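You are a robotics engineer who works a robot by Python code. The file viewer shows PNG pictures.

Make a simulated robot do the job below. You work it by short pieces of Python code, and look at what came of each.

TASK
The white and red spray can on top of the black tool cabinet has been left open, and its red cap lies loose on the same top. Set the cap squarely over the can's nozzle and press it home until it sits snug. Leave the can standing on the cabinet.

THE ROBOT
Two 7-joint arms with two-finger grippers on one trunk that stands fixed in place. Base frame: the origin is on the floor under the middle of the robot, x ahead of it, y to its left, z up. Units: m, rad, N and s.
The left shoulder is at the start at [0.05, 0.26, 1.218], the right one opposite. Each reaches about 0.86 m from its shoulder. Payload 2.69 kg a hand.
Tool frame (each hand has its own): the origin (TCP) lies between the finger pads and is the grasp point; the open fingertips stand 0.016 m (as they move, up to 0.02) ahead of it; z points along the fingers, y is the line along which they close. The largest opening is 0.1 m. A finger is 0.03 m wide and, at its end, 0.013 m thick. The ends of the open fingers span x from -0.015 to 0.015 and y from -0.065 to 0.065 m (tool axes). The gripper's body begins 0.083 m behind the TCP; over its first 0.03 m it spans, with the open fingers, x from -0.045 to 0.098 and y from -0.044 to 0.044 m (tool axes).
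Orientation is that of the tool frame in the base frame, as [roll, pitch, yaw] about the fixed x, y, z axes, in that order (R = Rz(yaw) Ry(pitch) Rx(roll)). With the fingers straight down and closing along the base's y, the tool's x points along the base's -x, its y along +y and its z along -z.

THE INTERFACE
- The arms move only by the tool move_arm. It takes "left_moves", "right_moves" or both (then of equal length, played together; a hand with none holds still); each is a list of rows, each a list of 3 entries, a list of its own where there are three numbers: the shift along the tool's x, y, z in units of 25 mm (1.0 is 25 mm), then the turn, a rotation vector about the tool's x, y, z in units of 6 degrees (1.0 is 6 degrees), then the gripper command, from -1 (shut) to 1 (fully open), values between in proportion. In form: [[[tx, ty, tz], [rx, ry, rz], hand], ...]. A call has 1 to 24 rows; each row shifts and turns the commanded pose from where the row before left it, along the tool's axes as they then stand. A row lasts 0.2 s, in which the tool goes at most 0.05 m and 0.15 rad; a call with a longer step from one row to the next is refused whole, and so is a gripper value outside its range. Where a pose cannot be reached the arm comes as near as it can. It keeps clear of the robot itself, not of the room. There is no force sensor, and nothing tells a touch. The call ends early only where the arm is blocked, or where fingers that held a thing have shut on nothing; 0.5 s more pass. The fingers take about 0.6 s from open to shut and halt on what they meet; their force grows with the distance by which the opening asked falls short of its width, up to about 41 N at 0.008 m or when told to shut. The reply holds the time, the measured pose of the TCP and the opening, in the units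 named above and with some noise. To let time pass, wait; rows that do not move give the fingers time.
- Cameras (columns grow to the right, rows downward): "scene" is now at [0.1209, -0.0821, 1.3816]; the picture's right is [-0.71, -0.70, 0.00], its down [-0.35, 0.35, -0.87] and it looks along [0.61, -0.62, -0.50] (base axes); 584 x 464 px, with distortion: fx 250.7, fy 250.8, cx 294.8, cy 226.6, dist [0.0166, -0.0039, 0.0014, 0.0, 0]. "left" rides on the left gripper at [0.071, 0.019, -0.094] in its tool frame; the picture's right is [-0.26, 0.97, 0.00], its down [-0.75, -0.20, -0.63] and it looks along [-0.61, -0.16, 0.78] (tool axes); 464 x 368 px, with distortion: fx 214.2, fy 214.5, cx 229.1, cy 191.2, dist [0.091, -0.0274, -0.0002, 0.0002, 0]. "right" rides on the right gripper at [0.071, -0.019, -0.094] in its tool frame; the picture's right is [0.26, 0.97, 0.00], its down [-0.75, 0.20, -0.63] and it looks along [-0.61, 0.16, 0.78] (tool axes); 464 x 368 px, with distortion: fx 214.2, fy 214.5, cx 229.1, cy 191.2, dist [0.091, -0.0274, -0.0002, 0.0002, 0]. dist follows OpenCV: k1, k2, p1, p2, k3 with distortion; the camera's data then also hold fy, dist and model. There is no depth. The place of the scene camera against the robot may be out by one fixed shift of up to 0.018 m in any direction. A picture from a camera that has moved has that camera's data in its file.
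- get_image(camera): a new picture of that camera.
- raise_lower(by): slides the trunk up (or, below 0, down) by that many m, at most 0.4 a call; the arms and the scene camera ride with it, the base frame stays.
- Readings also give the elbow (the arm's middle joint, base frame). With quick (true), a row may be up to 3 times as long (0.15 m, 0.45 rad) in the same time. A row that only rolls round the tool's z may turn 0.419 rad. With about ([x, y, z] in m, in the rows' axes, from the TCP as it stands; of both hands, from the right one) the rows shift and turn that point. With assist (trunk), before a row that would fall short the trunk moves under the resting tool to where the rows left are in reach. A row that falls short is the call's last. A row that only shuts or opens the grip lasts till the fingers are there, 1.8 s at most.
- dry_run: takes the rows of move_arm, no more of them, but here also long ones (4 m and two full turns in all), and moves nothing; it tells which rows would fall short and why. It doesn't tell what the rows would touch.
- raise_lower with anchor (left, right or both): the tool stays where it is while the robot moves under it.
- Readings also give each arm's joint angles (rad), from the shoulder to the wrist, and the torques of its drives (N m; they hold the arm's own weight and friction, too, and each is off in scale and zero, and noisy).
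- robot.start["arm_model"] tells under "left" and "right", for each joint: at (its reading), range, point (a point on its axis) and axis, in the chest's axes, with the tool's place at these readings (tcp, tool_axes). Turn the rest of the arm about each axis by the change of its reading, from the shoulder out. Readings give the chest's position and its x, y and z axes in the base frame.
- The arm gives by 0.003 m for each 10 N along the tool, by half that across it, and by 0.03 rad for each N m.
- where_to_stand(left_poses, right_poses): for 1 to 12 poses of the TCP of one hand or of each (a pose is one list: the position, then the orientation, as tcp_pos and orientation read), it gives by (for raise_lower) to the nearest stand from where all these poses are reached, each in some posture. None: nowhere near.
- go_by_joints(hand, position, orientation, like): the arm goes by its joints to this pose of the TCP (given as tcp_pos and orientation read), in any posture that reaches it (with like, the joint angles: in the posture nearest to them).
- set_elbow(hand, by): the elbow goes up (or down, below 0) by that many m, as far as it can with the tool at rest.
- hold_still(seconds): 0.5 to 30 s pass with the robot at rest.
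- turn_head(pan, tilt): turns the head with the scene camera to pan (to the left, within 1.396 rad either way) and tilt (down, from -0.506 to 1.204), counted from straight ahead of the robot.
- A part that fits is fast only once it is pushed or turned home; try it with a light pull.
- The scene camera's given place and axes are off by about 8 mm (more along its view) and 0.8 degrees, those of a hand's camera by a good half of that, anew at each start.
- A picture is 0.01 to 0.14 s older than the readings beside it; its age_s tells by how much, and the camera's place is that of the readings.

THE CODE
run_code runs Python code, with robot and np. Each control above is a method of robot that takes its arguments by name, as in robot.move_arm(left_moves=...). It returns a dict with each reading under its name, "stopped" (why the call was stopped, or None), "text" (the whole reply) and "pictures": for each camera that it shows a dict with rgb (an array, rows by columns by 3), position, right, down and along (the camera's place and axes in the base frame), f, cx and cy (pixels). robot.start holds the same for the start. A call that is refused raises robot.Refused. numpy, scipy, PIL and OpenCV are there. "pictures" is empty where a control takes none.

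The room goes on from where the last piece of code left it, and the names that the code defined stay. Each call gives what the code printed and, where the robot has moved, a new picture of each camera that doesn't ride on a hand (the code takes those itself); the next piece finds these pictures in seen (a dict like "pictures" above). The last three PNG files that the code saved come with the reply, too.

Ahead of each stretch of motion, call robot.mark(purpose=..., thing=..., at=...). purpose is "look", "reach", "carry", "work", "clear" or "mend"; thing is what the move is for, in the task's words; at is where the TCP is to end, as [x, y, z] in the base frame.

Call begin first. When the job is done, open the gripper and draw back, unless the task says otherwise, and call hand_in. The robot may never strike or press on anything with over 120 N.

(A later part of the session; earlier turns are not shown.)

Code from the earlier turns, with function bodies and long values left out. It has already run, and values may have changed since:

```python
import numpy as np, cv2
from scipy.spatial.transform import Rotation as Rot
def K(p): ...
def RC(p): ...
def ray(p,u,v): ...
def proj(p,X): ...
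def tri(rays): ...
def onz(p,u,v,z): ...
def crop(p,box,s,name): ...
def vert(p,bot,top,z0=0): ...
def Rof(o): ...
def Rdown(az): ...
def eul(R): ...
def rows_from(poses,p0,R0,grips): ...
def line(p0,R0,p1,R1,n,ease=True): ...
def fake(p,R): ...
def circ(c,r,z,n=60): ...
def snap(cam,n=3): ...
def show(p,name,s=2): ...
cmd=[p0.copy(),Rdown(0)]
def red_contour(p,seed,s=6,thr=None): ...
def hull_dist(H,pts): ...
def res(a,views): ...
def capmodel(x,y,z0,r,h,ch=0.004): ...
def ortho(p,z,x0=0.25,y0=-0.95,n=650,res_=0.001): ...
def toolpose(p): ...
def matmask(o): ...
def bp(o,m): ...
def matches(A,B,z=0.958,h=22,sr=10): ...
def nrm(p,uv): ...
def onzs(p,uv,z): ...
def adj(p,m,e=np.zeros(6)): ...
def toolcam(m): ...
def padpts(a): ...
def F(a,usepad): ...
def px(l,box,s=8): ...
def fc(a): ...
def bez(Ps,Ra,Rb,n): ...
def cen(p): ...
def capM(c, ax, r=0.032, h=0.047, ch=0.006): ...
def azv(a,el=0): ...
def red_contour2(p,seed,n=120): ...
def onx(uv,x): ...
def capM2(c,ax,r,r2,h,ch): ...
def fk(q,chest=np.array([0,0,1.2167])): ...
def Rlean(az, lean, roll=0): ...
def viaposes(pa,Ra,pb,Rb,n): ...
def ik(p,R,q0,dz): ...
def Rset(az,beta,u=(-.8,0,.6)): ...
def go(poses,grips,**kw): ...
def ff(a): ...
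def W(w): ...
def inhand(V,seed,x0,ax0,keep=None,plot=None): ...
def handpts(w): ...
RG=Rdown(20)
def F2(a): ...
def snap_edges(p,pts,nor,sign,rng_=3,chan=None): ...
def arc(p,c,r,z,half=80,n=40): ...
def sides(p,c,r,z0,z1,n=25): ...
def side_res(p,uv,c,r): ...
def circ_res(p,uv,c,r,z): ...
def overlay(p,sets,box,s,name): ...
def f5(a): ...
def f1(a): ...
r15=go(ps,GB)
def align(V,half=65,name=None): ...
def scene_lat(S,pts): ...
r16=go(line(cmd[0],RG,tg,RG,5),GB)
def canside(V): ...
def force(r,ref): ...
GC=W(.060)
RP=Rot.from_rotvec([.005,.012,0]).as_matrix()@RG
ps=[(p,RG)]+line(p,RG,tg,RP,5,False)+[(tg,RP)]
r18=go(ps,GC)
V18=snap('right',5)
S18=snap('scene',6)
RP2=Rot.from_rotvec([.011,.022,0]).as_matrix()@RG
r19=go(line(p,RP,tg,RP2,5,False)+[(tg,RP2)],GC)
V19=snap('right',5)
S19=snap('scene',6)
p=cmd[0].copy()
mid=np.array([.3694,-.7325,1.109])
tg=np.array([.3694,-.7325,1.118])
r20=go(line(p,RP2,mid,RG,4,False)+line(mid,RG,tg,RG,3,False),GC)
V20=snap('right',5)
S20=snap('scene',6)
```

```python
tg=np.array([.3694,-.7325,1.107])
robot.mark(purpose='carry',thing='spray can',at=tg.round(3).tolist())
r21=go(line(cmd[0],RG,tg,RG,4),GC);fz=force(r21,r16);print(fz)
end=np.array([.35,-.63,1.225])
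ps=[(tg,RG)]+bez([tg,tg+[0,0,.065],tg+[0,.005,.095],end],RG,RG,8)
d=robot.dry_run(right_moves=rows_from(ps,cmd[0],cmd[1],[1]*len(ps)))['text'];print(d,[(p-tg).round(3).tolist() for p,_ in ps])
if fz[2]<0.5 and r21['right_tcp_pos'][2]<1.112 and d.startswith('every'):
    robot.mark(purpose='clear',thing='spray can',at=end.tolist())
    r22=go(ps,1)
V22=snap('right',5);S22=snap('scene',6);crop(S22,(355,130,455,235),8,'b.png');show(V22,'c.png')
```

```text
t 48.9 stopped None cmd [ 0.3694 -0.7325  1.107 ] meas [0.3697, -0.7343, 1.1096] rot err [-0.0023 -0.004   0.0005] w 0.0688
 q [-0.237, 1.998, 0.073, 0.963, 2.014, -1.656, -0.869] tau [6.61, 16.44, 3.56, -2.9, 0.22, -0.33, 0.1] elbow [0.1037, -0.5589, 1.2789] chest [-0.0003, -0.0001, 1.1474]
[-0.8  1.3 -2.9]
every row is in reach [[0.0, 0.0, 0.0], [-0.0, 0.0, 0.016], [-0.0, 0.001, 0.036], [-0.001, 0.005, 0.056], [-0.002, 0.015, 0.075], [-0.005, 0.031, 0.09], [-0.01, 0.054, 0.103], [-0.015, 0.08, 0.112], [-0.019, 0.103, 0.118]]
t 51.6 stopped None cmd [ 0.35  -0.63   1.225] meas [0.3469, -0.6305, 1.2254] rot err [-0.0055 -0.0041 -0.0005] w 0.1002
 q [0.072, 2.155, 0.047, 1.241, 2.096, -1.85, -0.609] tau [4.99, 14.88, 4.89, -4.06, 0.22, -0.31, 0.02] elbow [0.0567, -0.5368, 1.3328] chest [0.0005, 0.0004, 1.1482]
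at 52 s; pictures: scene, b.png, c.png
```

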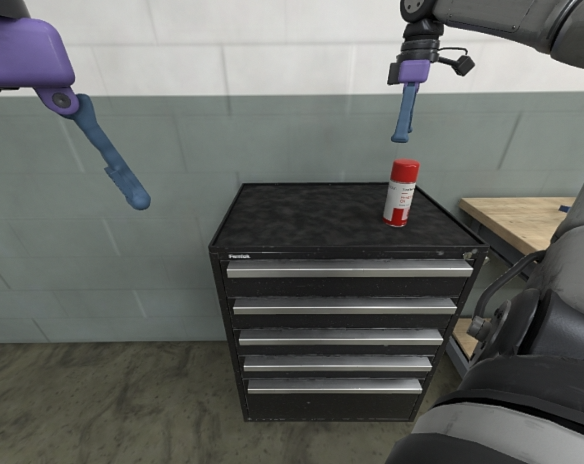

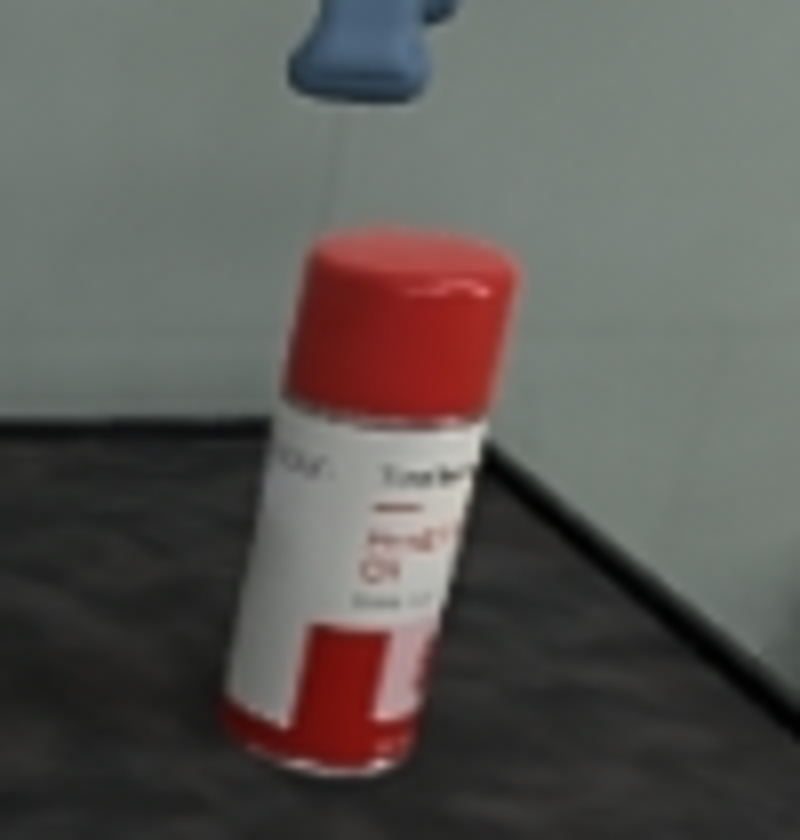

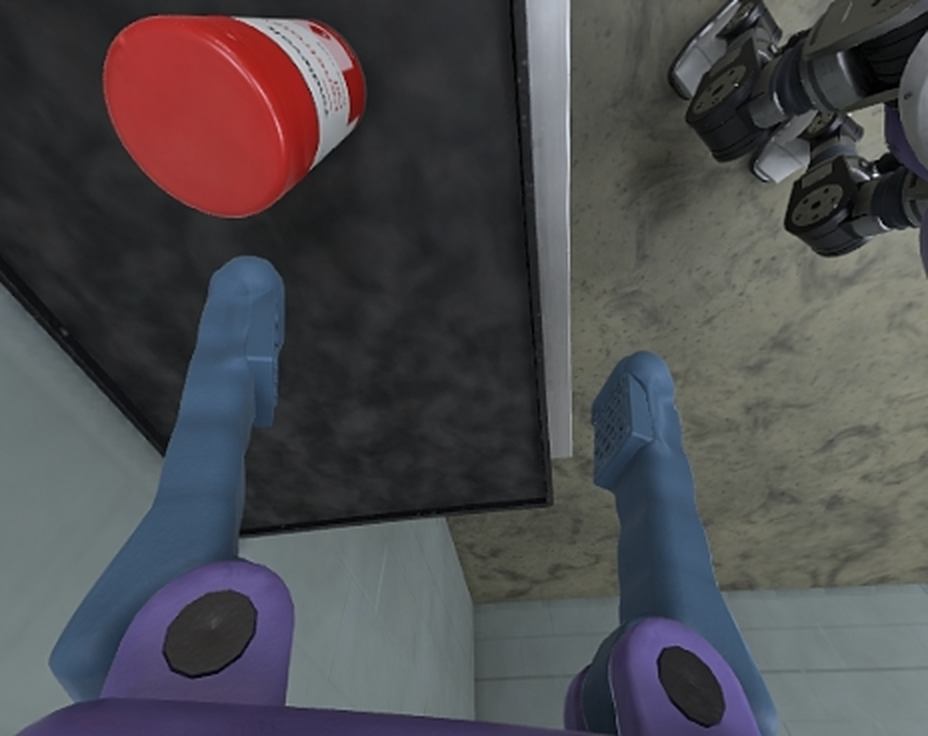

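Request:
hand_in()

```text
Handed in.
```

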